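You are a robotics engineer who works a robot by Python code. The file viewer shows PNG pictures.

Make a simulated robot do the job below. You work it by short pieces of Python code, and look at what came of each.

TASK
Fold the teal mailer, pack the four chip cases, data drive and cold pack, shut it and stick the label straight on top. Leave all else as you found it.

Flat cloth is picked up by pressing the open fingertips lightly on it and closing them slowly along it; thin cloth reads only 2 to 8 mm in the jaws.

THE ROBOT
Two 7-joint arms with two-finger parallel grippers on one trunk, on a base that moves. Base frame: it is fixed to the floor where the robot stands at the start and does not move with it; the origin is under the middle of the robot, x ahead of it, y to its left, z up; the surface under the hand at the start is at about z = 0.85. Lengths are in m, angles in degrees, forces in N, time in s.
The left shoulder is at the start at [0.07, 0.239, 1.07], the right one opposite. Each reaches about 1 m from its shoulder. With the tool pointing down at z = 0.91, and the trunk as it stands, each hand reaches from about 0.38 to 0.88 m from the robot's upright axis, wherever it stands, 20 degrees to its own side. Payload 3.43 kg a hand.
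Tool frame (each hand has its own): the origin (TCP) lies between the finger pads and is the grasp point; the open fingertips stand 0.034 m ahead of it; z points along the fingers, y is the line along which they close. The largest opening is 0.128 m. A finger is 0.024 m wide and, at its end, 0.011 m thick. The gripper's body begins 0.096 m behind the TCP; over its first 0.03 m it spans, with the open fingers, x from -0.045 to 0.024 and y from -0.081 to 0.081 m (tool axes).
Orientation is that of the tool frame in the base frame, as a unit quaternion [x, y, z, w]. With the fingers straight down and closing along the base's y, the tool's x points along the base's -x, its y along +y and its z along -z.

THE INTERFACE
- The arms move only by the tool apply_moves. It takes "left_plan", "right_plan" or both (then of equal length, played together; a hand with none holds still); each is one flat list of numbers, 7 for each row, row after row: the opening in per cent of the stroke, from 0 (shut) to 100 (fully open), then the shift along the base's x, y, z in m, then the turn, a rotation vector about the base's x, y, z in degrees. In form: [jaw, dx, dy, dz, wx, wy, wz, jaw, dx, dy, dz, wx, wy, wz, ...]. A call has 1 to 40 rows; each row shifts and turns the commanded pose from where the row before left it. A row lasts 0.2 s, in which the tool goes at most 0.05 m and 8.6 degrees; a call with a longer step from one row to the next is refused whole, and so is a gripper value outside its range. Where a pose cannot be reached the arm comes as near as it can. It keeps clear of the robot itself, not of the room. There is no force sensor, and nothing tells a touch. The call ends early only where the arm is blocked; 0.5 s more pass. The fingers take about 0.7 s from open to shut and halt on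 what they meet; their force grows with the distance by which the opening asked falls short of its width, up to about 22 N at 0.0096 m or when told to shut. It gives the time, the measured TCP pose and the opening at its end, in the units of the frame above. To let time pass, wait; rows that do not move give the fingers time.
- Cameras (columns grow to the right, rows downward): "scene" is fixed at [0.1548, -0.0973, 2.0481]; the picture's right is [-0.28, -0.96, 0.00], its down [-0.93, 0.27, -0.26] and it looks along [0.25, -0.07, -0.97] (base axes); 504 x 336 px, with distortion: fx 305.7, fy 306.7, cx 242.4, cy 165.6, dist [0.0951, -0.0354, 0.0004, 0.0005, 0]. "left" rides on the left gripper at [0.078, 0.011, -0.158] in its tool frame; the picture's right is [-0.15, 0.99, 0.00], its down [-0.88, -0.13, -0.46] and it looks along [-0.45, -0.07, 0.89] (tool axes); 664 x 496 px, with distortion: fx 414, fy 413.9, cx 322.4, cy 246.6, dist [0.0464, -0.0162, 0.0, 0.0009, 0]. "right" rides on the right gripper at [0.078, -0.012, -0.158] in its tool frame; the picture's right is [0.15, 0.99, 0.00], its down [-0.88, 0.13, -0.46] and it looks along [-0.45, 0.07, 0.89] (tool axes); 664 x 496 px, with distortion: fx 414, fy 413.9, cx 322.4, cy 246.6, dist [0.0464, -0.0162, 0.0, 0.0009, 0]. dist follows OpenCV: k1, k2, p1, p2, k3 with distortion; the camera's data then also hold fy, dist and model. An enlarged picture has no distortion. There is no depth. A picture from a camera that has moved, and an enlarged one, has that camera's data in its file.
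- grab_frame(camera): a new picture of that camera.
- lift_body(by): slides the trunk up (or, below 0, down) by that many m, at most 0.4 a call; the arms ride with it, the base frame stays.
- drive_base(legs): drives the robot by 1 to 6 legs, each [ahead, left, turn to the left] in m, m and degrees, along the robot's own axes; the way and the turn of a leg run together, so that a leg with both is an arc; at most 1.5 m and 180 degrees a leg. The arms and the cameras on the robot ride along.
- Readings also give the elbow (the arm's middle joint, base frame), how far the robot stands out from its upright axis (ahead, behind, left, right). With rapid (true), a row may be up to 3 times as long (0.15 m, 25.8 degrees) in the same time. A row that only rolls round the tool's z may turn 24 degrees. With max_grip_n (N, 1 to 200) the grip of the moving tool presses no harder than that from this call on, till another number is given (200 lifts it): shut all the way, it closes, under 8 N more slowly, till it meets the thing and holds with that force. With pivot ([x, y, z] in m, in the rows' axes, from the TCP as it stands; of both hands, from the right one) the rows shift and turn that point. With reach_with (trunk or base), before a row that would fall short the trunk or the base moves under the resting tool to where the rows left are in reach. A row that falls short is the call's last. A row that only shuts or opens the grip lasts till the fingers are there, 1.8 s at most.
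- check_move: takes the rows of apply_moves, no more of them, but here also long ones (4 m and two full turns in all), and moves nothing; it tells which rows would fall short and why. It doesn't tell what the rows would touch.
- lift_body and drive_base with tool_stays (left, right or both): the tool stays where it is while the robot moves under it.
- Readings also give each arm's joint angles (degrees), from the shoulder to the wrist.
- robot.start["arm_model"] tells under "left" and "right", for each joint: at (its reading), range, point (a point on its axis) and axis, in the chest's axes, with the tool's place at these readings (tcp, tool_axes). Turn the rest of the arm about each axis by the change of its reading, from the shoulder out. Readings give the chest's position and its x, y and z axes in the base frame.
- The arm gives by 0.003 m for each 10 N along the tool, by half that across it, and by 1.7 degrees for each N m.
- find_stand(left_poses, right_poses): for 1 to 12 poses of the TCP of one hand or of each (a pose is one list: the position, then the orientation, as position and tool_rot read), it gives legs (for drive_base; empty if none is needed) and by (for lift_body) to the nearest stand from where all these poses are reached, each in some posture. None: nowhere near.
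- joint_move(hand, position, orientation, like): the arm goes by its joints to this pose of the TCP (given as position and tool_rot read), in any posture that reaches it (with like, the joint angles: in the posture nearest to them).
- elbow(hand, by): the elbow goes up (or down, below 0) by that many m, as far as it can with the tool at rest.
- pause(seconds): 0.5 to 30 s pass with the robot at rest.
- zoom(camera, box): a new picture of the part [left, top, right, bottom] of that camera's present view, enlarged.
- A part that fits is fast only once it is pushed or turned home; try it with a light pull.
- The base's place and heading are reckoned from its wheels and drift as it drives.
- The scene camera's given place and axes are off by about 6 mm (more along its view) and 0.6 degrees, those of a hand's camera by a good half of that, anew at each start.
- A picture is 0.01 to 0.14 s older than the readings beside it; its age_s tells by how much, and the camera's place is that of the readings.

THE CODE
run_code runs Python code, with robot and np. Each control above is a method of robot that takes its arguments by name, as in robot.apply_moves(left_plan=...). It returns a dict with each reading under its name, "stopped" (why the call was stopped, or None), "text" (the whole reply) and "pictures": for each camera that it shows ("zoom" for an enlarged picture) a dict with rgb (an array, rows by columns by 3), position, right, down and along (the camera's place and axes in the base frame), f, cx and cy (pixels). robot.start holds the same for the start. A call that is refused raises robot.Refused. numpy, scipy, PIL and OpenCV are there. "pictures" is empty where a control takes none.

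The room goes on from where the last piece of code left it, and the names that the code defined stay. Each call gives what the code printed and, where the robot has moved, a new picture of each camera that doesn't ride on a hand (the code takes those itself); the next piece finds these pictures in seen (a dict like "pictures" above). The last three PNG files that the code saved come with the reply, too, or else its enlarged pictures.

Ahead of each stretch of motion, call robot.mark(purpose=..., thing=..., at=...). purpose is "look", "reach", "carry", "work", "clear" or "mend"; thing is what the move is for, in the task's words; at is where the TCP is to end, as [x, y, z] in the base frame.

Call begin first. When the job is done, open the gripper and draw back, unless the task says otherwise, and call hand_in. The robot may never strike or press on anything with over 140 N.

Request:
begin()

```text
The code runs in /workdir/runs/start0.
time: 0.0
left_position: [0.5157, 0.4702, 1.052]
left_tool_rot: [0.0, 1.0, -0.002, -0.001]
left_opening: 0.128
left_joint angles: [109.6, 67.5, -80.6, 100.6, 103.3, -115.3, 36.7]
left_elbow: [0.2511, 0.6216, 1.1393]
right_position: [0.442, 0.0055, 1.0865]
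right_tool_rot: [0.0, 1.0, -0.001, -0.001]
right_opening: 0.1281
right_joint angles: [101.4, 11.0, -61.0, 107.9, -68.1, 115.1, -75.3]
right_elbow: [0.483, -0.2931, 1.17]
trunk travel left (down, up): [-0.55, 0.39]
robot x, y, heading: [-0.0043, 0.0027, 0.1]
stands out: [0.573, 0.299, 0.7, 0.364]
chest position: [0.0036, 0.0024, 1.0684]
chest axes: [[1.0, 0.0, -0.0038], [0.0, 1.0, -0.0018], [0.0038, 0.0018, 1.0]]
at 0 s; pictures: scene
```

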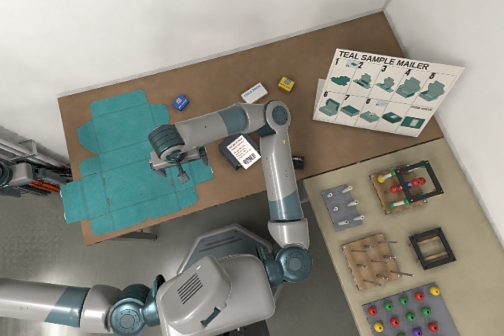

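```python
import numpy as np, cv2
from PIL import Image
print(robot.start.keys())
print({k:v for k,v in robot.start.items() if k not in('pictures','text')})
def save(p,name):
    Image.fromarray(p['rgb']).save(name)
r=robot.zoom(camera='scene',box=[305,40,475,145]); p=r['pictures']['zoom']; print(p['rgb'].shape, r['text']); save(p,'z1.png')
r=robot.zoom(camera='scene',box=[40,80,230,250]); p=r['pictures']['zoom']; save(p,'z2.png')
r=robot.zoom(camera='scene',box=[160,65,310,185]); p=r['pictures']['zoom']; save(p,'z3.png')
```

```text
dict_keys(['stopped', 'text', 'time', 'left_position', 'left_tool_rot', 'left_opening', 'left_joint angles', 'left_elbow', 'right_position', 'right_tool_rot', 'right_opening', 'right_joint angles', 'right_elbow', 'trunk travel left (down, up)', 'robot x, y, heading', 'stands out', 'chest position', 'chest axes', 'pictures', 'arm_model'])
{'stopped': None, 'time': 0.0, 'left_position': [0.5157, 0.4702, 1.052], 'left_tool_rot': [0.0, 1.0, -0.002, -0.001], 'left_opening': 0.128, 'left_joint angles': [109.6, 67.5, -80.6, 100.6, 103.3, -115.3, 36.7], 'left_elbow': [0.2511, 0.6216, 1.1393], 'right_position': [0.442, 0.0055, 1.0865], 'right_tool_rot': [0.0, 1.0, -0.001, -0.001], 'right_opening': 0.1281, 'right_joint angles': [101.4, 11.0, -61.0, 107.9, -68.1, 115.1, -75.3], 'right_elbow': [0.483, -0.2931, 1.17], 'trunk travel left (down, up)': [-0.55, 0.39], 'robot x, y, heading': [-0.0043, 0.0027, 0.1], 'stands out': [0.573, 0.299, 0.7, 0.364], 'chest position': [0.0036, 0.0024, 1.0684], 'chest axes': [[1.0, 0.0, -0.0038], [0.0, 1.0, -0.0018], [0.0038, 0.0018, 1.0]], 'arm_model': {'left': {'at': [109.64, 67.5, -80.59, 100.55, 103.34, -115.31, 36.67], 'range': [[-66.0, 170.0], [-23.0, 147.0], [-147.0, 147.0], [2.0, 144.0], [-164.0, 164.0], [-115.0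, 115.0], [-172.0, 172.0]], 'point': [[0.066, 0.1614, 0.0009], [0.066, 0.2375, 0.001], [0.1122, 0.3562, 0.018], [0.2463, 0.6209, 0.0725], [0.3405, 0.59, 0.1259], [0.5058, 0.4661, 0.2245], [0.5061, 0.4663, 0.1695]], 'axis': [[0.0, -1.0, -0.0018], [-0.3396, -0.0017, 0.9406], [-0.3599, -0.9237, -0.1316], [0.4771, -0.061, -0.8767], [-0.7223, 0.541, -0.4307], [-0.5972, -0.8021, -0.0061], [-0.0065, -0.0027, 1.0]], 'slides': [False, False, False, False, False, False, False], 'tcp': [0.5073, 0.4668, -0.0115], 'tool_axes': [[-1.0, 0.0, -0.0065], [0.0, 1.0, 0.0027], [0.0065, 0.0027, -1.0]]}, 'right': {'at': [101.4, 11.02, -61.01, 107.89, -68.08, 115.09, -75.3], 'range': [[-66.0, 170.0], [-23.0, 147.0], [-147.0, 147.0], [2.0, 144.0], [-164.0, 164.0], [-115.0, 115.0], [-172.0, 172.0]], 'point': [[0.066, -0.1652, 0.0003], [0.066, -0.2414, 0.0002], [0.1896, -0.266, 0.0255], [0.48, -0.2954, 0.1013], [0.4855, -0.1985, 0.1583], [0.4324, 0.0018, 0.2555], [0.4327, 0.0019, 0.2005]], 'axis': [[0.0, -1.0, -0.0018], [0.2014, 0.0018, -0.9795], [0.9615, -0.1915, 0.1973], [-0.2669, -0.4772, 0.8373], [-0.2323, 0.875, 0.4246], [-0.9673, -0.2535, -0.0069], [0.0065, 0.0025, -1.0]], 'slides': [False, False, False, False, False, False, False], 'tcp': [0.4339, 0.0024, 0.0195], 'tool_axes': [[-1.0, 0.0003, -0.0065], [0.0002, 1.0, 0.0025], [0.0065, 0.0025, -1.0]]}}}
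(332, 504, 3) 3.12 times; it has an f, cx and cy of its own
at 0 s; pictures: z1.png, z2.png, z3.png
```

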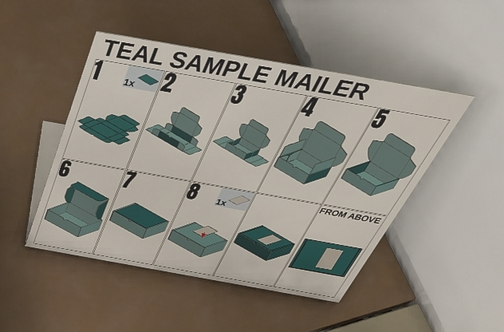

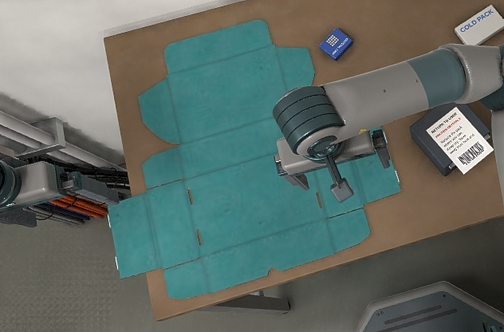

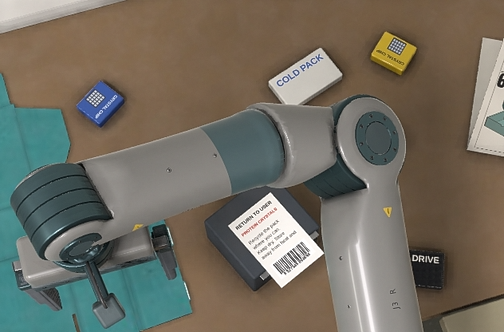

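```python
def zoom(cam,box,name,scale=2):
    r=robot.zoom(camera=cam,box=box); p=r['pictures']['zoom']
    im=Image.fromarray(p['rgb']); 
    if scale!=1: im=im.resize((int(im.width*scale),int(im.height*scale)),Image.LANCZOS)
    im.save(name); return p
zoom('scene',[322,55,392,102],'z1.png')
zoom('scene',[385,62,460,112],'z2.png')
zoom('scene',[312,88,392,135],'z3.png')
```

```text
at 0 s; pictures: z1.png, z2.png, z3.png
```

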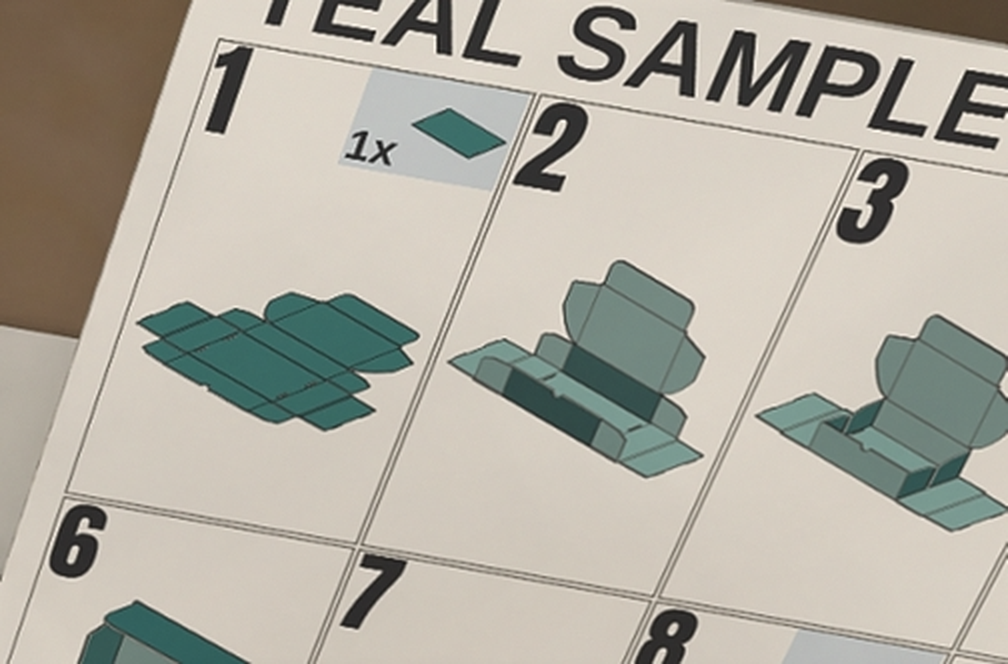

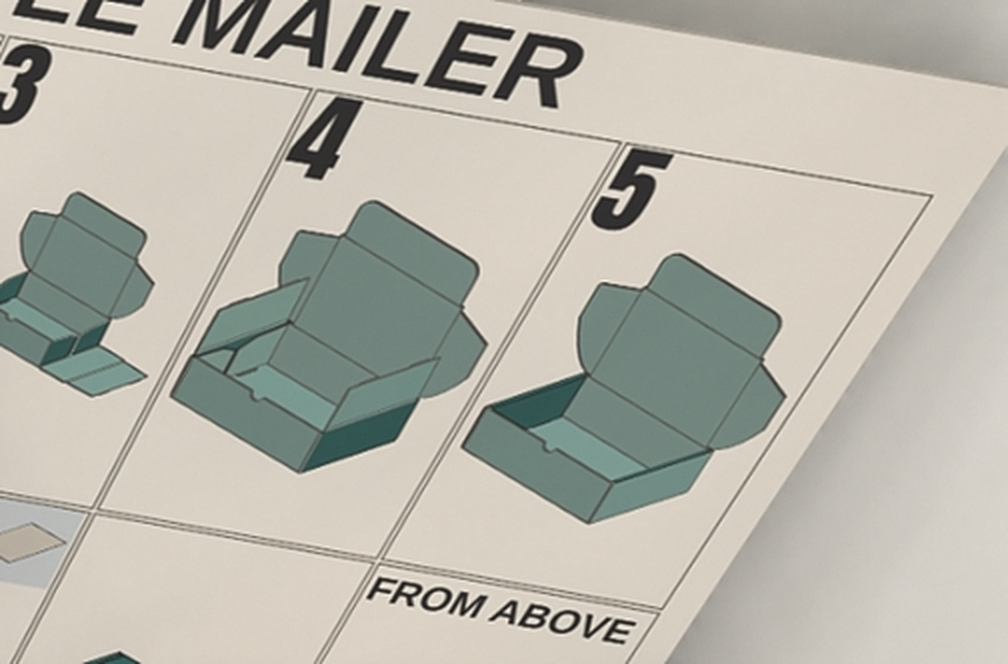

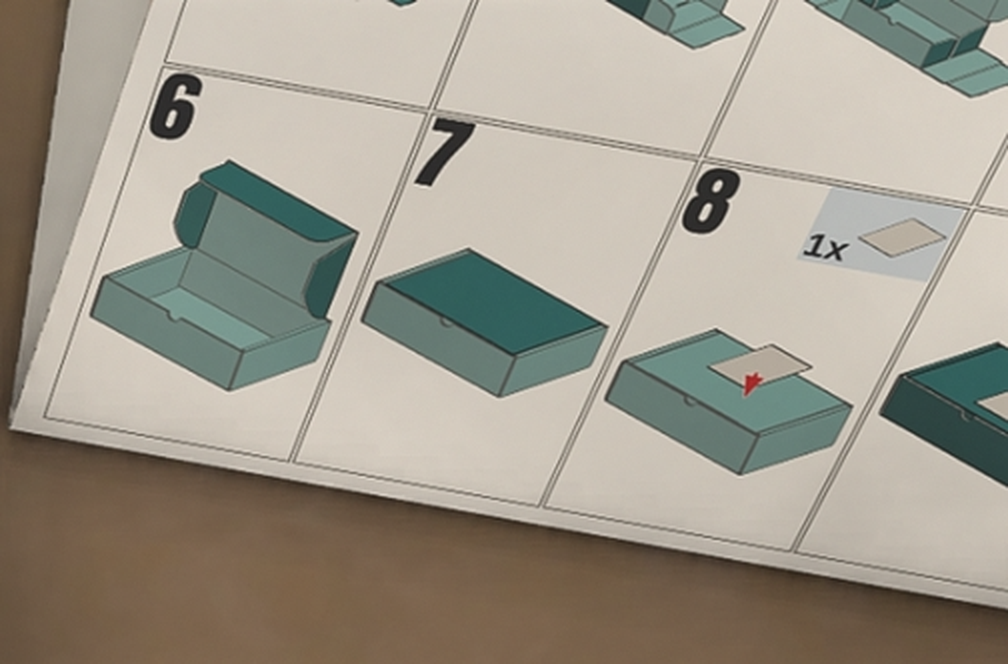

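```python
zoom('scene',[370,95,440,140],'z1.png')
L0=robot.grab_frame(camera='left')['pictures']['left']; save(L0,'l.png')
R0=robot.grab_frame(camera='right')['pictures']['right']; save(R0,'r.png')
print({k:v for k,v in R0.items() if k!='rgb'})
S0=robot.start['pictures']['scene']
print({k:v for k,v in S0.items() if k!='rgb'})
```

```text
{'position': array([ 0.3649, -0.0058,  1.2443]), 'right': array([-1.465e-01,  9.893e-01, -1.000e-04]), 'down': array([0.8811, 0.1305, 0.4545]), 'along': array([ 0.4496,  0.0665, -0.8908]), 'f': 414.0, 'cx': 322.4, 'cy': 246.6, 'fy': 413.9, 'dist': array([ 0.0464, -0.0162,  0.    ,  0.0009,  0.    ]), 'model': 'radial', 'age_s': 0.048}
{'position': array([ 0.1548, -0.0973,  2.0481]), 'right': array([-0.277 , -0.9609,  0.    ]), 'down': array([-0.9276,  0.2674, -0.261 ]), 'along': array([ 0.2508, -0.0723, -0.9653]), 'f': 305.7, 'cx': 242.4, 'cy': 165.6, 'fy': 306.7, 'dist': array([ 0.0951, -0.0354,  0.0004,  0.0005,  0.    ]), 'model': 'radial', 'age_s': 0.08}
at 0 s; pictures: z1.png, l.png, r.png
```

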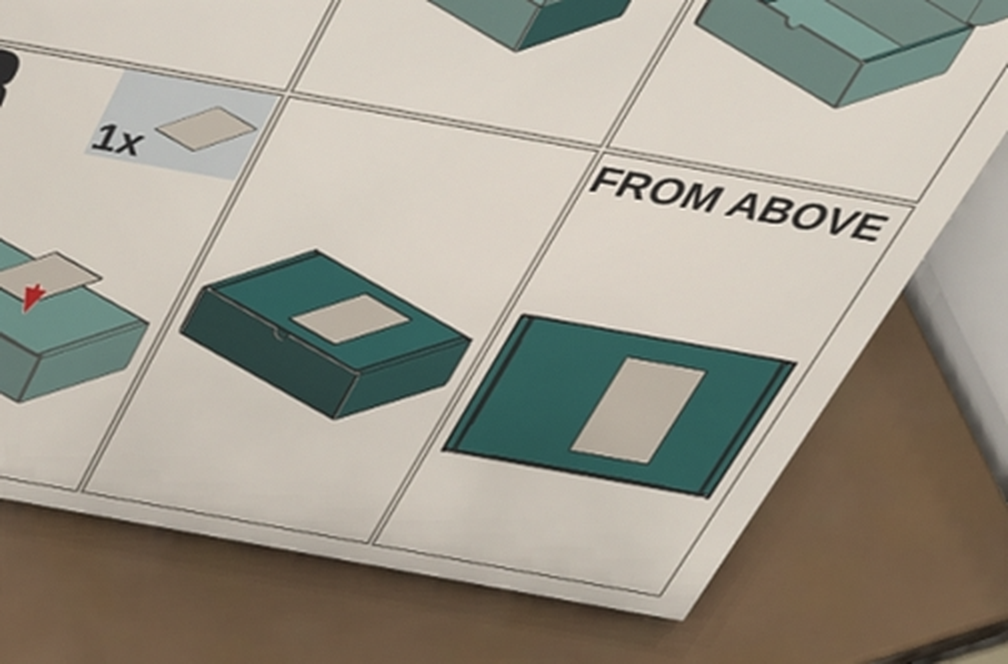

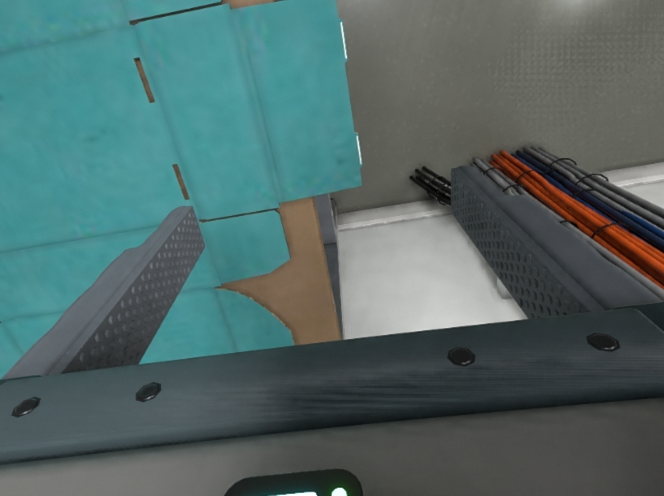

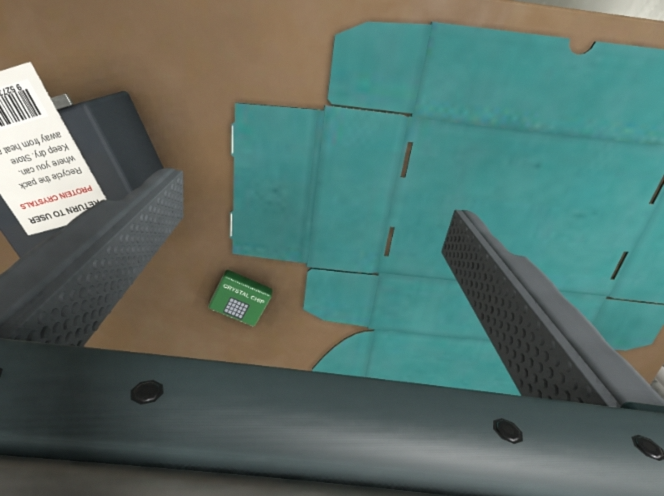

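```python
from scipy.spatial.transform import Rotation as Rot
def Kd(p):
    fy=p.get('fy',p['f']); K=np.array([[p['f'],0,p['cx']],[0,fy,p['cy']],[0,0,1.]])
    d=np.array(p.get('dist',np.zeros(5)),float) if p.get('dist',None) is not None else np.zeros(5)
    return K,d
def Rc(p):
    R=np.array([p['right'],p['down'],p['along']],float)
    U,_,Vt=np.linalg.svd(R); return U@Vt
def proj(p,X):
    X=np.asarray(X,float); sh=X.shape[:-1]; X=X.reshape(-1,3)
    K,d=Kd(p); c=(X-p['position'])@Rc(p).T
    x=c[:,0]/c[:,2]; y=c[:,1]/c[:,2]; r2=x*x+y*y
    rad=1+d[0]*r2+d[1]*r2**2+d[4]*r2**3
    xd=x*rad+2*d[2]*x*y+d[3]*(r2+2*x*x); yd=y*rad+d[2]*(r2+2*y*y)+2*d[3]*x*y
    u=K[0,0]*xd+K[0,2]; v=K[1,1]*yd+K[1,2]
    bad=(c[:,2]<=0)|(r2>1.9)
    u[bad]=-1e4; v[bad]=-1e4
    return np.stack([u,v],-1).reshape(sh+(2,))
def ray(p,uv):
    K,d=Kd(p); n=cv2.undistortPoints(np.array(uv,float).reshape(-1,1,2),K,d).reshape(-1,2)
    v=np.c_[n,np.ones(len(n))]@Rc(p); return v/np.linalg.norm(v,axis=1,keepdims=True)
def bp(p,uv,z):
    v=ray(p,uv); t=(z-p['position'][2])/v[:,2]; return p['position']+v*t[:,None]
def tri(obs):
    A=np.zeros((3,3)); b=np.zeros(3)
    for p,uv in obs:
        v=ray(p,[uv])[0]; M=np.eye(3)-np.outer(v,v); A+=M; b+=M@p['position']
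    X=np.linalg.solve(A,b)
    return X,[np.round(proj(p,X)-uv,1) for p,uv in obs]
def ortho(p,z,xr,yr,res=0.001):
    xs=np.arange(xr[1],xr[0],-res); ys=np.arange(yr[1],yr[0],-res)
    Y,X=np.meshgrid(ys,xs); uv=proj(p,np.stack([X,Y,np.full_like(X,z)],-1)).astype(np.float32)
    return cv2.remap(p['rgb'],uv[...,0],uv[...,1],cv2.INTER_CUBIC)
def grid(im,xr,yr,res=0.001,step=0.05):
    im=im.copy()
    for x in np.arange(np.ceil(xr[0]/step)*step,xr[1],step):
        r=int(round((xr[1]-x)/res)); cv2.line(im,(0,r),(12,r),(255,255,0),1); cv2.putText(im,'%.2f'%x,(14,r+4),0,0.4,(255,255,0),1)
        for y in np.arange(np.ceil(yr[0]/step)*step,yr[1],step):
            c=int(round((yr[1]-y)/res)); cv2.drawMarker(im,(c,r),(255,255,0),0,5,1)
    for y in np.arange(np.ceil(yr[0]/step)*step,yr[1],step):
        c=int(round((yr[1]-y)/res)); cv2.putText(im,'%.2f'%y,(c-14,12),0,0.4,(255,255,0),1)
    return im
xr=(0.25,0.95); yr=(-0.6,0.6)
Image.fromarray(grid(ortho(S0,0.85,xr,yr),xr,yr)).save('o1.png')
xr=(0.3,0.8); yr=(-0.3,0.6)
Image.fromarray(grid(ortho(R0,0.85,xr,yr),xr,yr)).save('o2.png')
Image.fromarray(grid(ortho(L0,0.85,xr,yr),xr,yr)).save('o3.png')
```

```text
at 0 s; pictures: o1.png, o2.png, o3.png
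```

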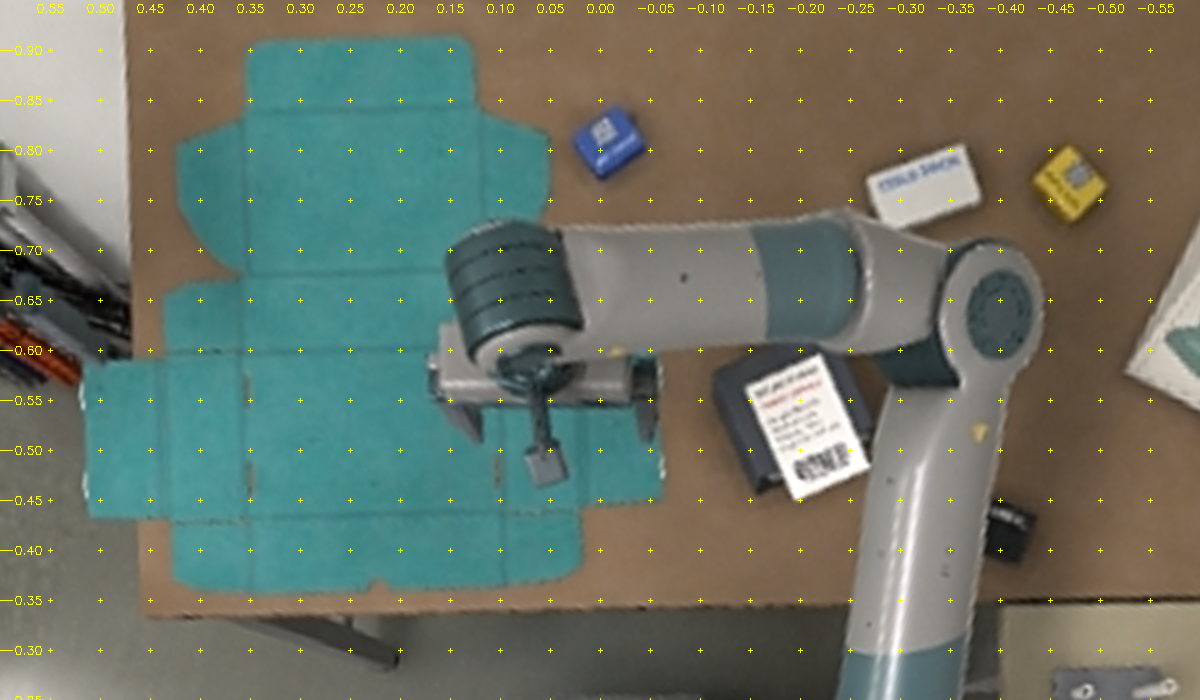

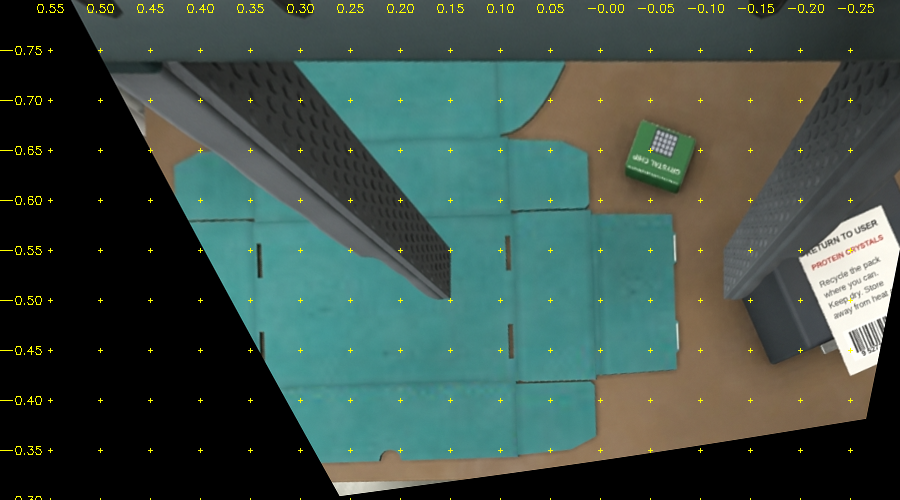

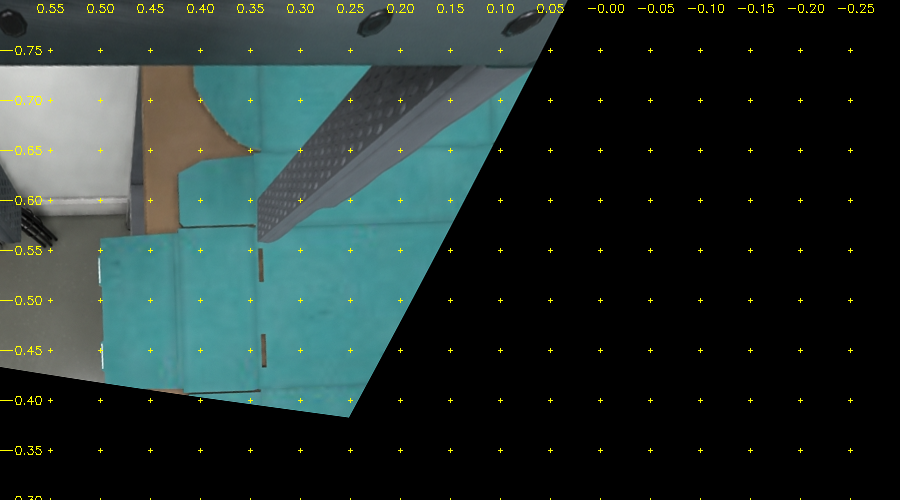

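```python
RZ1=zoom('right',[215,10,455,190],'z1.png',1.5)
RZ2=zoom('right',[200,190,440,370],'z2.png',1.5)
LZ1=zoom('left',[110,0,390,240],'z3.png',1.5)
print(RZ1['rgb'].shape, LZ1['rgb'].shape)
```

```text
(498, 664, 3) (498, 664, 3)
at 0 s; pictures: z1.png, z2.png, z3.png
```

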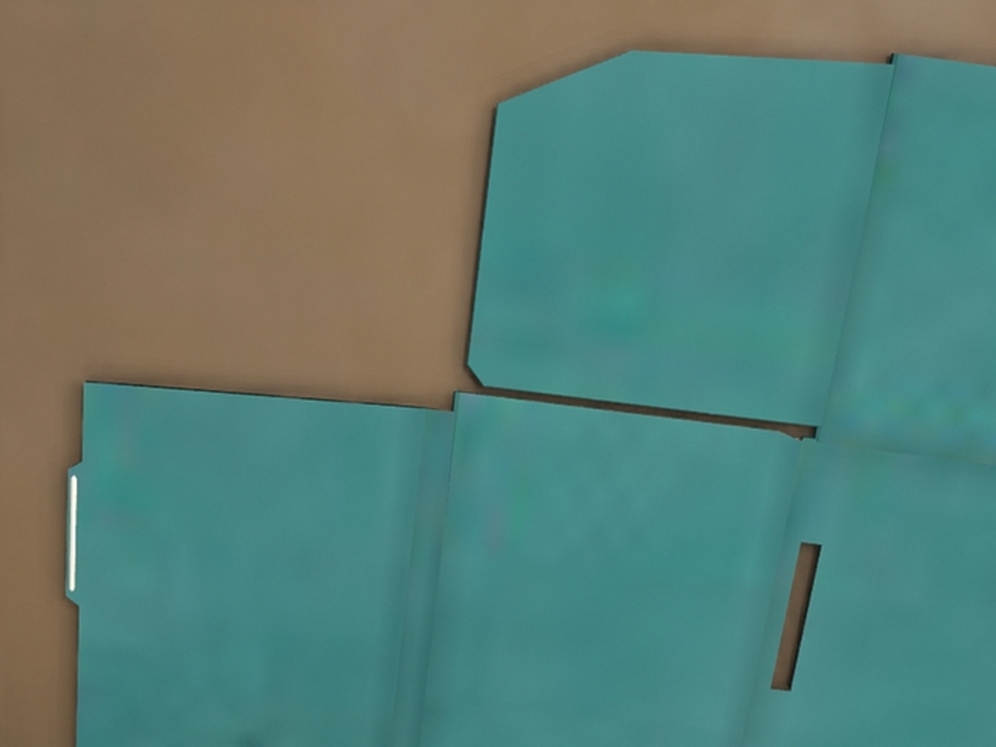

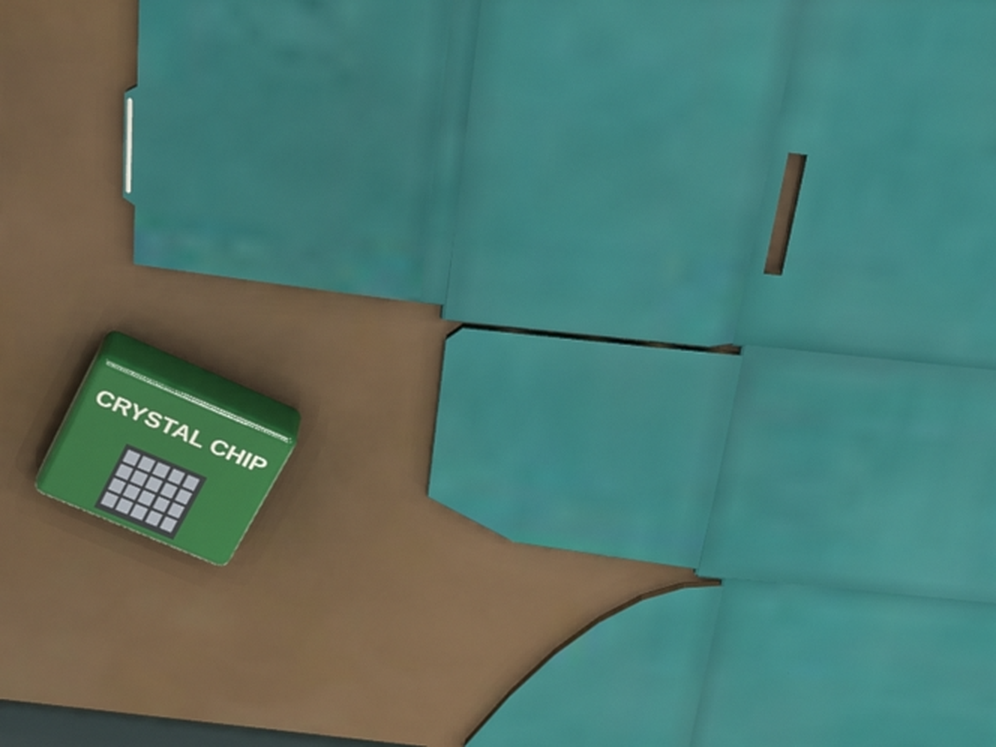

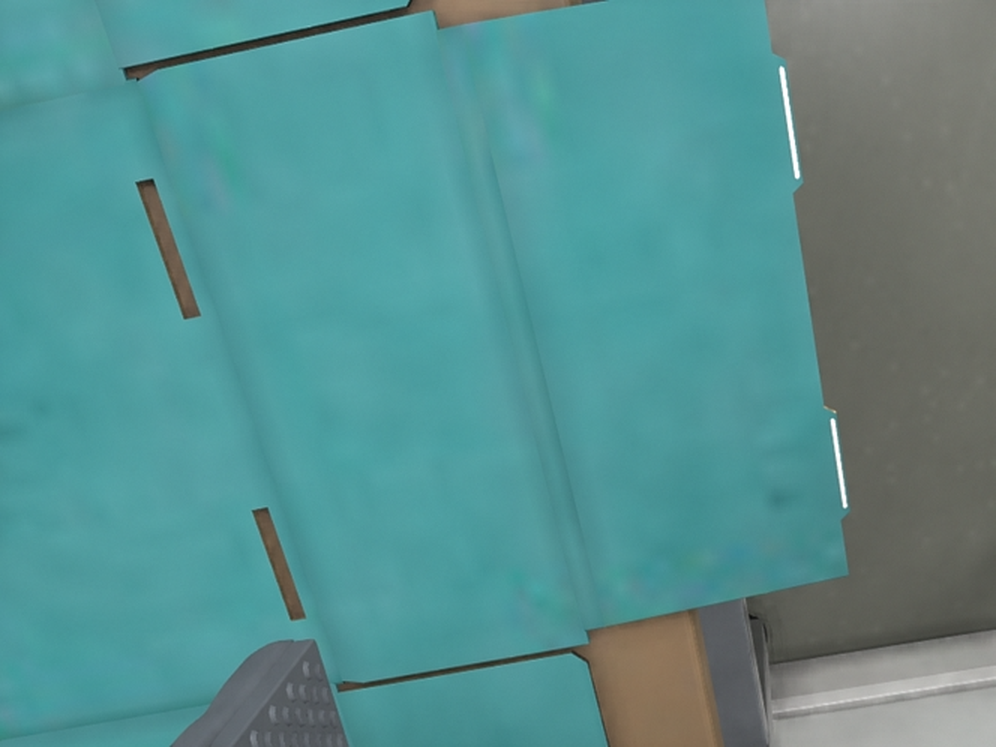

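```python
RZ3=zoom('right',[524,160,664,360],'z1.png',1.5)
RZ4=zoom('right',[0,50,200,260],'z2.png',1.5)
RZ5=zoom('right',[500,0,664,160],'z3.png',1.5)
print(RZ3['rgb'].shape, RZ4['rgb'].shape)
```

```text
(498, 664, 3) (498, 664, 3)
at 0 s; pictures: z1.png, z2.png, z3.png
```

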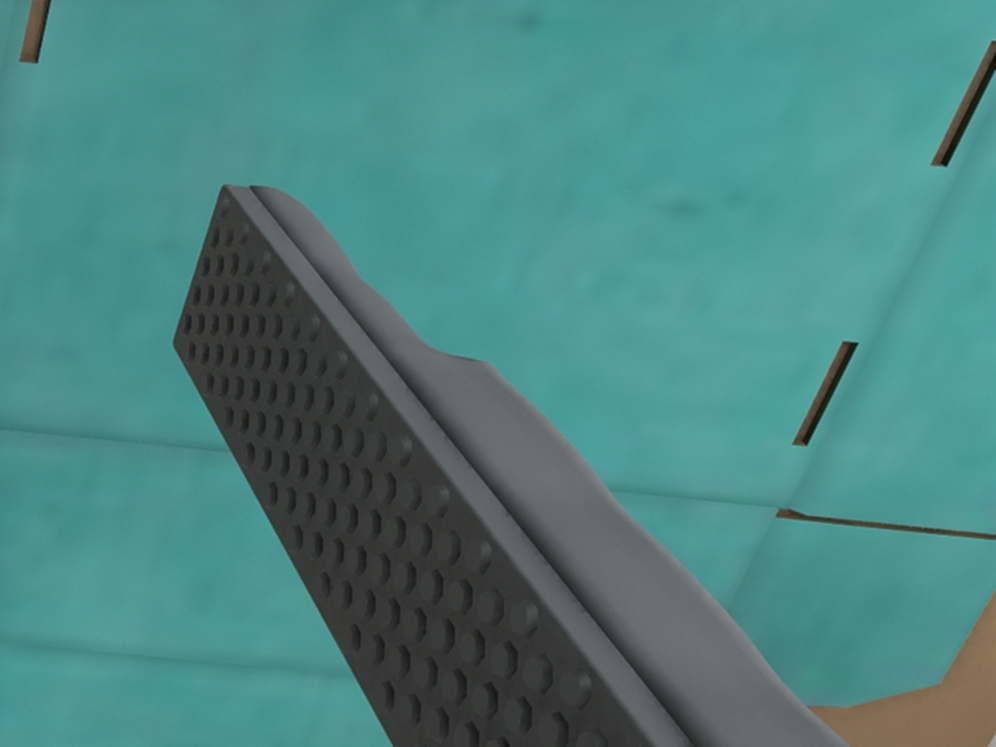

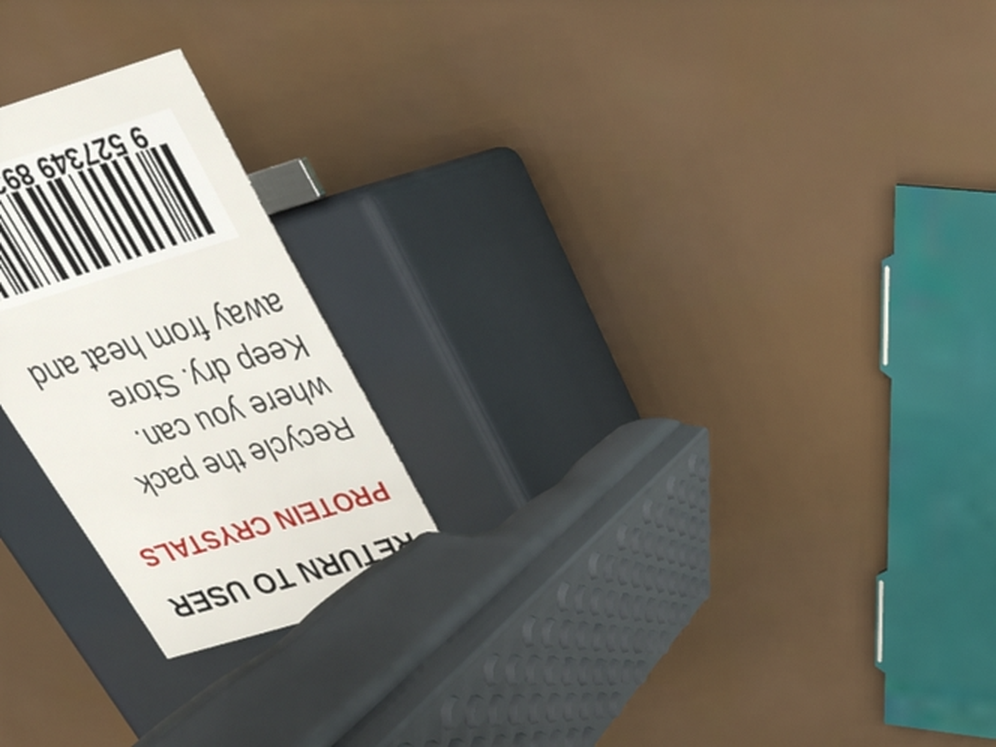

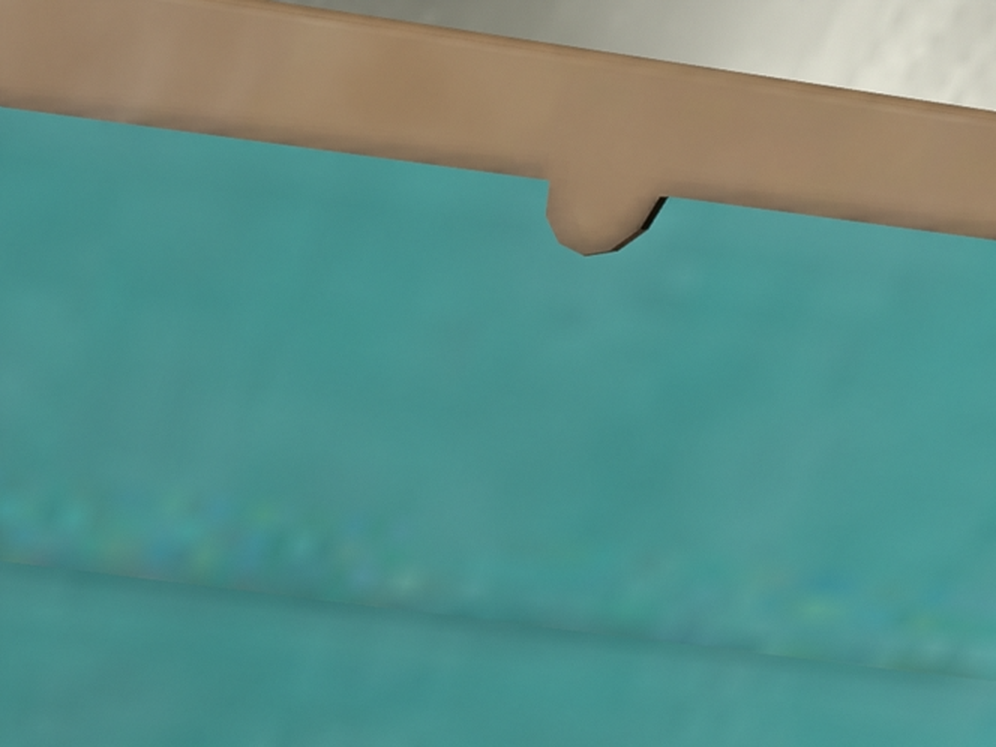

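```python
np.set_printoptions(precision=4,suppress=True,linewidth=150)
def u(x,y,s=1.5): return np.array([(x+0.5)/s-0.5,(y+0.5)/s-0.5])
for a,b in [((843,342),(253,510)),((857,343),(268,508)),((793,444),(290,620)),((807,445),(305,618)),((931,165),(184,319)),((946,166),(200,316)),((778,513),(337,686))]:
    print(tri([(RZ3,u(*a)),(LZ1,u(*b))]))
z=0.853
def B(p,pts,z=0.853,s=1.5):
    for n,q in pts.items(): print(n,bp(p,[u(*q,s)],z)[0])
B(RZ1,dict(innerR_front_tip=(85,381),innerR_front_root=(453,410),outerR_front_top=(456,391),outerR_front_root=(803,438),earFR_root_low=(818,428),earFR_root_top=(892,63),front_top_R=(893,53),earFR_ch1=(631,51),earFR_ch2=(498,104),earFR_tip_low=(468,364),slot1a=(802,542),slot1b=(821,545),slot1c=(771,688),slot1d=(790,690),tab1=(69,468),tab2=(66,596),tab0=(82,461)))
B(RZ2,dict(innerR_back_tip=(134,264),innerR_back_root=(442,305),outerR_back_top=(442,319),outerR_back_root=(741,346),earBR_top_root=(696,570),lid_root=(721,581),earBR_ch1=(513,542),earBR_ch2=(429,495),earBR_low=(447,337),slot2a=(789,153),slot2b=(806,155),slot2c=(764,273),slot2d=(782,275)))
B(LZ1,dict(outerL_front_root=(135,80),outerL_front_top=(434,11),innerL_back_tip=(848,575),outerL_back_top=(587,644),innerL_back_root=(587,630),outerL_back_root=(340,683),table_edge=(695,612),table_edge2=(720,745)))
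B(RZ5,dict(n1=(549,180),n2=(667,197),nb=(587,255),edge1=(0,107),edge2=(995,239),tab_e=(995,112),tab_e2=(270,0)))
```

```text
(array([0.5205, 0.3373, 0.8514]), [array([ 1.8, -4.2]), array([0.4, 4.6])])
(array([0.5205, 0.3416, 0.8512]), [array([ 1.7, -3.9]), array([0.3, 4.3])])
(array([0.5538, 0.338 , 0.8519]), [array([ 1.6, -4.8]), array([0.3, 5.1])])
(array([0.5538, 0.3424, 0.8517]), [array([ 1.6, -4.5]), array([0.3, 4.8])])
(array([0.4676, 0.3356, 0.8517]), [array([ 1.2, -2.3]), array([0.3, 2.6])])
(array([0.4675, 0.3399, 0.8515]), [array([ 1.1, -2.1]), array([0.3, 2.4])])
(array([0.5771, 0.3451, 0.8509]), [array([ 1.8, -6. ]), array([0.2, 6.2])])
innerR_front_tip [ 0.4305 -0.0752  0.853 ]
innerR_front_root [0.4248 0.0044 0.853 ]
outerR_front_top [0.4208 0.0045 0.853 ]
outerR_front_root [0.4194 0.0813 0.853 ]
earFR_root_low [0.4168 0.084  0.853 ]
earFR_root_top [0.3458 0.0815 0.853 ]
front_top_R [0.3441 0.0812 0.853 ]
earFR_ch1 [0.3514 0.0294 0.853 ]
earFR_ch2 [0.3646 0.0046 0.853 ]
earFR_tip_low [0.4149 0.0062 0.853 ]
slot1a [0.4416 0.0865 0.853 ]
slot1b [0.4416 0.0909 0.853 ]
slot1c [0.4758 0.0874 0.853 ]
slot1d [0.4756 0.0919 0.853 ]
tab1 [ 0.4494 -0.0777  0.853 ]
tab2 [ 0.4782 -0.077   0.853 ]
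tab0 [ 0.4475 -0.075   0.853 ]
innerR_back_tip [ 0.5846 -0.0707  0.853 ]
innerR_back_root [0.585  0.0093 0.853 ]
outerR_back_top [0.5892 0.0098 0.853 ]
outerR_back_root [0.5858 0.0889 0.853 ]
earBR_top_root [0.6598 0.0915 0.853 ]
lid_root [0.6625 0.0993 0.853 ]
earBR_ch1 [0.6577 0.0388 0.853 ]
earBR_ch2 [0.6452 0.0135 0.853 ]
earBR_low [0.5944 0.0118 0.853 ]
slot2a [0.5293 0.0891 0.853 ]
slot2b [0.5292 0.0934 0.853 ]
slot2c [0.5635 0.0902 0.853 ]
slot2d [0.5634 0.0949 0.853 ]
outerL_front_root [0.4118 0.343  0.853 ]
outerL_front_top [0.4084 0.418  0.853 ]
innerL_back_tip [0.5613 0.5003 0.853 ]
outerL_back_top [0.5711 0.4227 0.853 ]
innerL_back_root [0.5668 0.4235 0.853 ]
outerL_back_root [0.5725 0.3478 0.853 ]
table_edge [0.5659 0.4555 0.853 ]
table_edge2 [0.6092 0.4562 0.853 ]
n1 [0.3404 0.1978 0.853 ]
n2 [0.3399 0.2198 0.853 ]
nb [0.351  0.2096 0.853 ]
edge1 [0.3436 0.0975 0.853 ]
edge2 [0.3377 0.2814 0.853 ]
tab_e [0.3187 0.2711 0.853 ]
tab_e2 [0.321  0.1389 0.853 ]
at 0 s; pictures: none, as the robot has not moved
```

```python
SZ1=zoom('scene',[0,100,130,230],'z1.png',2)
SZ2=zoom('scene',[130,110,230,200],'z2.png',2)
SZ3=zoom('scene',[0,170,336,336],'z3.png',2)
```

```text
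at 0 s; pictures: z1.png, z2.png, z3.png
```

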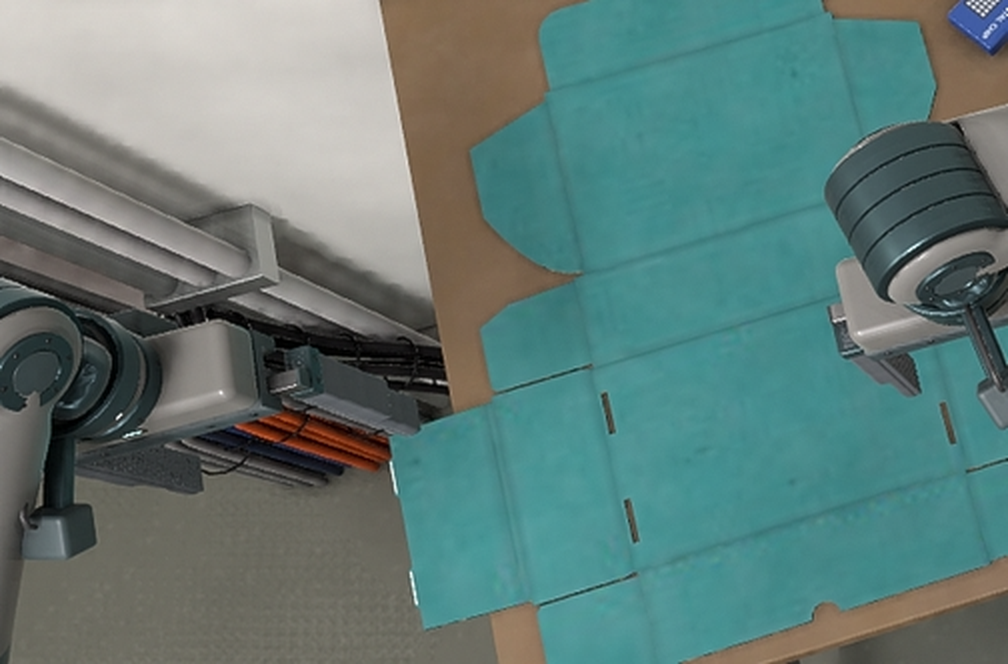

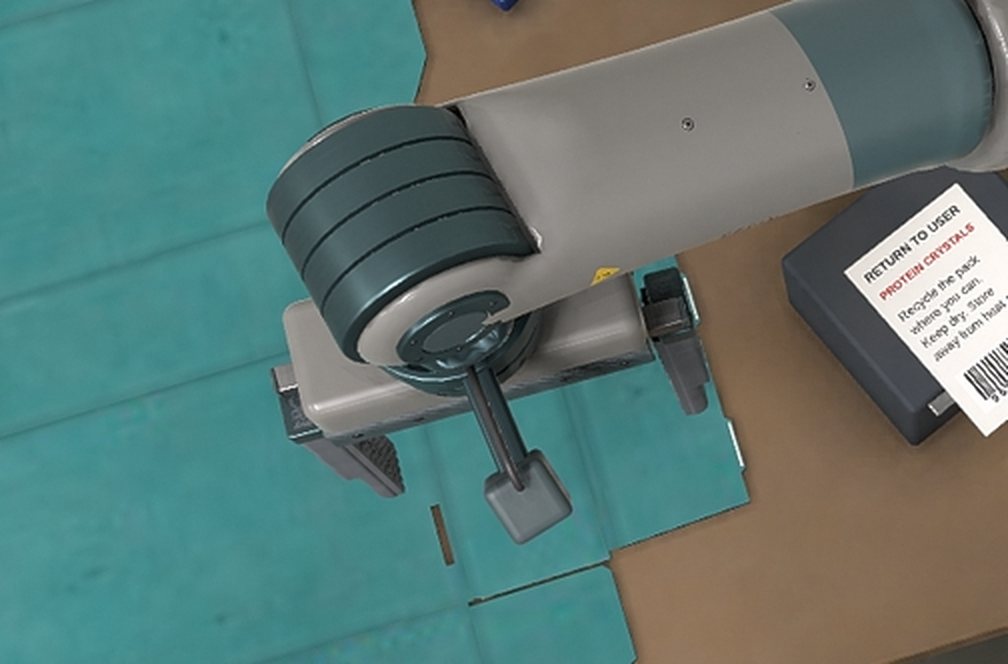

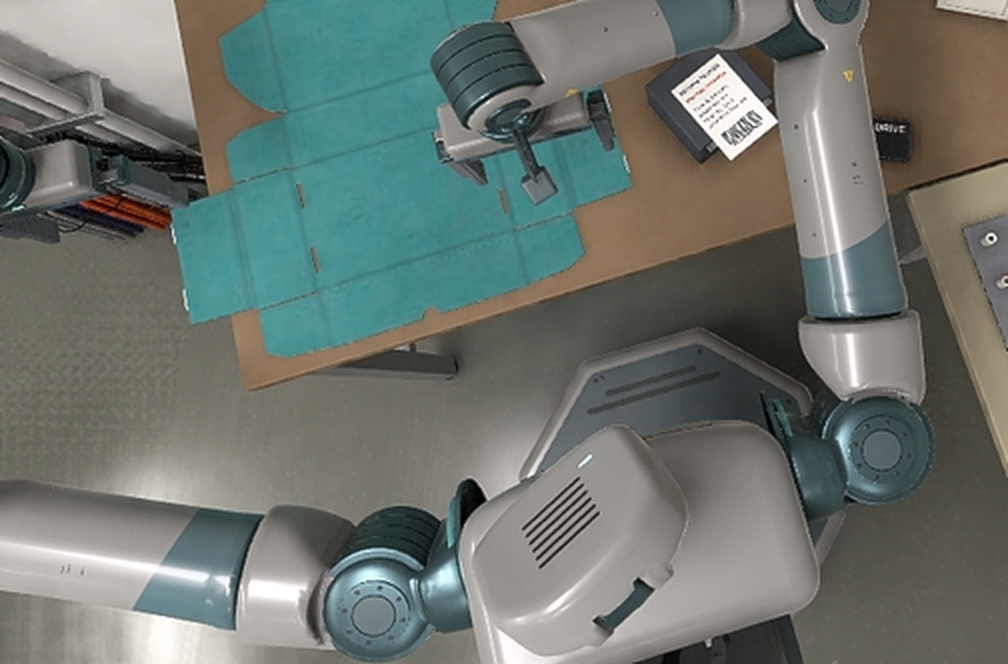

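```python
print(tri([(L0,np.array([497,153.])),(SZ1,u(380,462,2))]))
print(tri([(L0,np.array([530,148.])),(SZ1,u(325,485,2))]))
print('wall base',bp(L0,[[340,222],[450,208],[660,178]],0.0))
# scene calibration from blank points
Pw=[];Ps=[]
def add(X,p,uv,s=2):
    Pw.append(X); Ps.append(ray(p,[u(*uv,s)])[0])
def h(p,q): return bp(p,[u(*q)],0.8517)[0]
add(h(LZ1,(145,181)),SZ1,(634,542)); add(h(LZ1,(192,317)),SZ1,(628,500)); add(h(LZ1,(260,509)),SZ1,(612,433)); add(h(LZ1,(297,619)),SZ1,(605,393))
add(h(LZ1,(848,575)),SZ1,(388,437)); add(h(LZ1,(587,644)),SZ1,(494,393))
add(h(RZ1,(811,543)),SZ2,(450,563)); add(h(RZ1,(780,689)),SZ2,(435,506)); add(h(RZ1,(85,381)),SZ2,(749,502)); add(h(RZ1,(456,391)),SZ2,(612,560))
add(h(RZ5,(587,255)),SZ1,(826,603))
Pw=np.array(Pw);Ps=np.array(Ps)
est=S0['position']+Ps*((0.8517-S0['position'][2])/Ps[:,2])[:,None]
print(np.c_[Pw[:,:2],(est-Pw)[:,:2]])
from scipy.optimize import least_squares
def res(x):
    R=Rot.from_rotvec(x[:3]).as_matrix(); c=S0['position']+x[3:]
    v=Ps@R.T; e=c+v*((0.8517-c[2])/v[:,2])[:,None]
    return np.r_[(e-Pw)[:,:2].ravel()/0.0015,x[:3]/np.radians(0.5),x[3:]/0.006]
sol=least_squares(res,np.zeros(6)); print(np.degrees(sol.x[:3]),sol.x[3:],res(sol.x)[:-6].reshape(-1,2)*1.5)
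SC=sol.x
def fixS(p):
    q=dict(p); R=Rot.from_rotvec(SC[:3]).as_matrix()
    for k in('right','down','along'): q[k]=R@np.array(p[k])
    q['position']=np.array(p['position'])+SC[3:]; return q
```

```text
(array([0.7655, 0.8524, 0.2235]), [array([-1.1,  7.1]), array([0.5, 7.2])])
(array([0.7923, 0.9712, 0.1267]), [array([-1.1,  5.3]), array([0.1, 5.5])])
wall base [[0.9685 0.4588 0.    ]
 [0.9718 0.8032 0.    ]
 [0.9679 1.4088 0.    ]]
[[ 0.4335  0.3371  0.0186  0.0116]
 [ 0.4665  0.338   0.0185  0.0096]
 [ 0.5185  0.3399  0.0213  0.0108]
 [ 0.5516  0.3406  0.021   0.0101]
 [ 0.5618  0.5003  0.0225  0.0159]
 [ 0.5716  0.4225  0.0247  0.0106]
 [ 0.4417  0.0889  0.0182  0.0122]
 [ 0.4761  0.0899  0.0167  0.012 ]
 [ 0.4307 -0.0754  0.0173  0.0136]
 [ 0.421   0.0045  0.0165  0.0125]
 [ 0.3509  0.2103  0.0164  0.0086]]
[-0.5269  0.6808  0.3937] [-0.0022 -0.0021  0.0057] [[-1.246  -0.2167]
 [-1.4905 -2.0908]
 [ 0.9143 -0.8302]
 [ 0.4023 -1.4408]
 [ 0.2113  3.1484]
 [ 3.1643 -1.4672]
 [ 0.5642  1.1233]
 [-1.0267  1.1382]
 [ 1.0921  2.4656]
 [-0.3757  1.3575]
 [-2.073  -3.0544]]
at 0 s; pictures: none, as the robot has not moved
```

```python
def szoom(box): return fixS(robot.zoom(camera='scene',box=[int(b) for b in box])['pictures']['zoom'])
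def mosaic(z,xr,yr,res=0.001,tile=0.25):
    xs=np.arange(xr[1],xr[0],-res); ys=np.arange(yr[1],yr[0],-res)
    Y,X=np.meshgrid(ys,xs); P=np.stack([X,Y,np.full_like(X,z)],-1)
    out=np.zeros(X.shape+(3,),np.uint8); n=int(tile/res); Sf=fixS(S0)
    for i in range(0,len(xs),n):
        for j in range(0,len(ys),n):
            Q=P[i:i+n,j:j+n]; uv=proj(Sf,Q).reshape(-1,2)
            lo=np.maximum(uv.min(0)-3,0); hi=np.minimum(uv.max(0)+3,[504,336])
            if (hi-lo).min()<6: continue
            p=szoom([lo[0],lo[1],hi[0],hi[1]]); m=proj(p,Q).astype(np.float32)
            out[i:i+n,j:j+n]=cv2.remap(p['rgb'],m[...,0],m[...,1],cv2.INTER_CUBIC)
    return out
xr=(0.28,1.0); yr=(-0.6,0.6)
M0=mosaic(0.8517,xr,yr)
Image.fromarray(grid(M0,xr,yr)).save('o1.png')
xr=(0.55,0.95); yr=(-0.05,0.5)
Image.fromarray(grid(mosaic(0.8517,xr,yr,0.0005),xr,yr,0.0005)).save('o2.png')
```

```text
at 0 s; pictures: o1.png, o2.png
```

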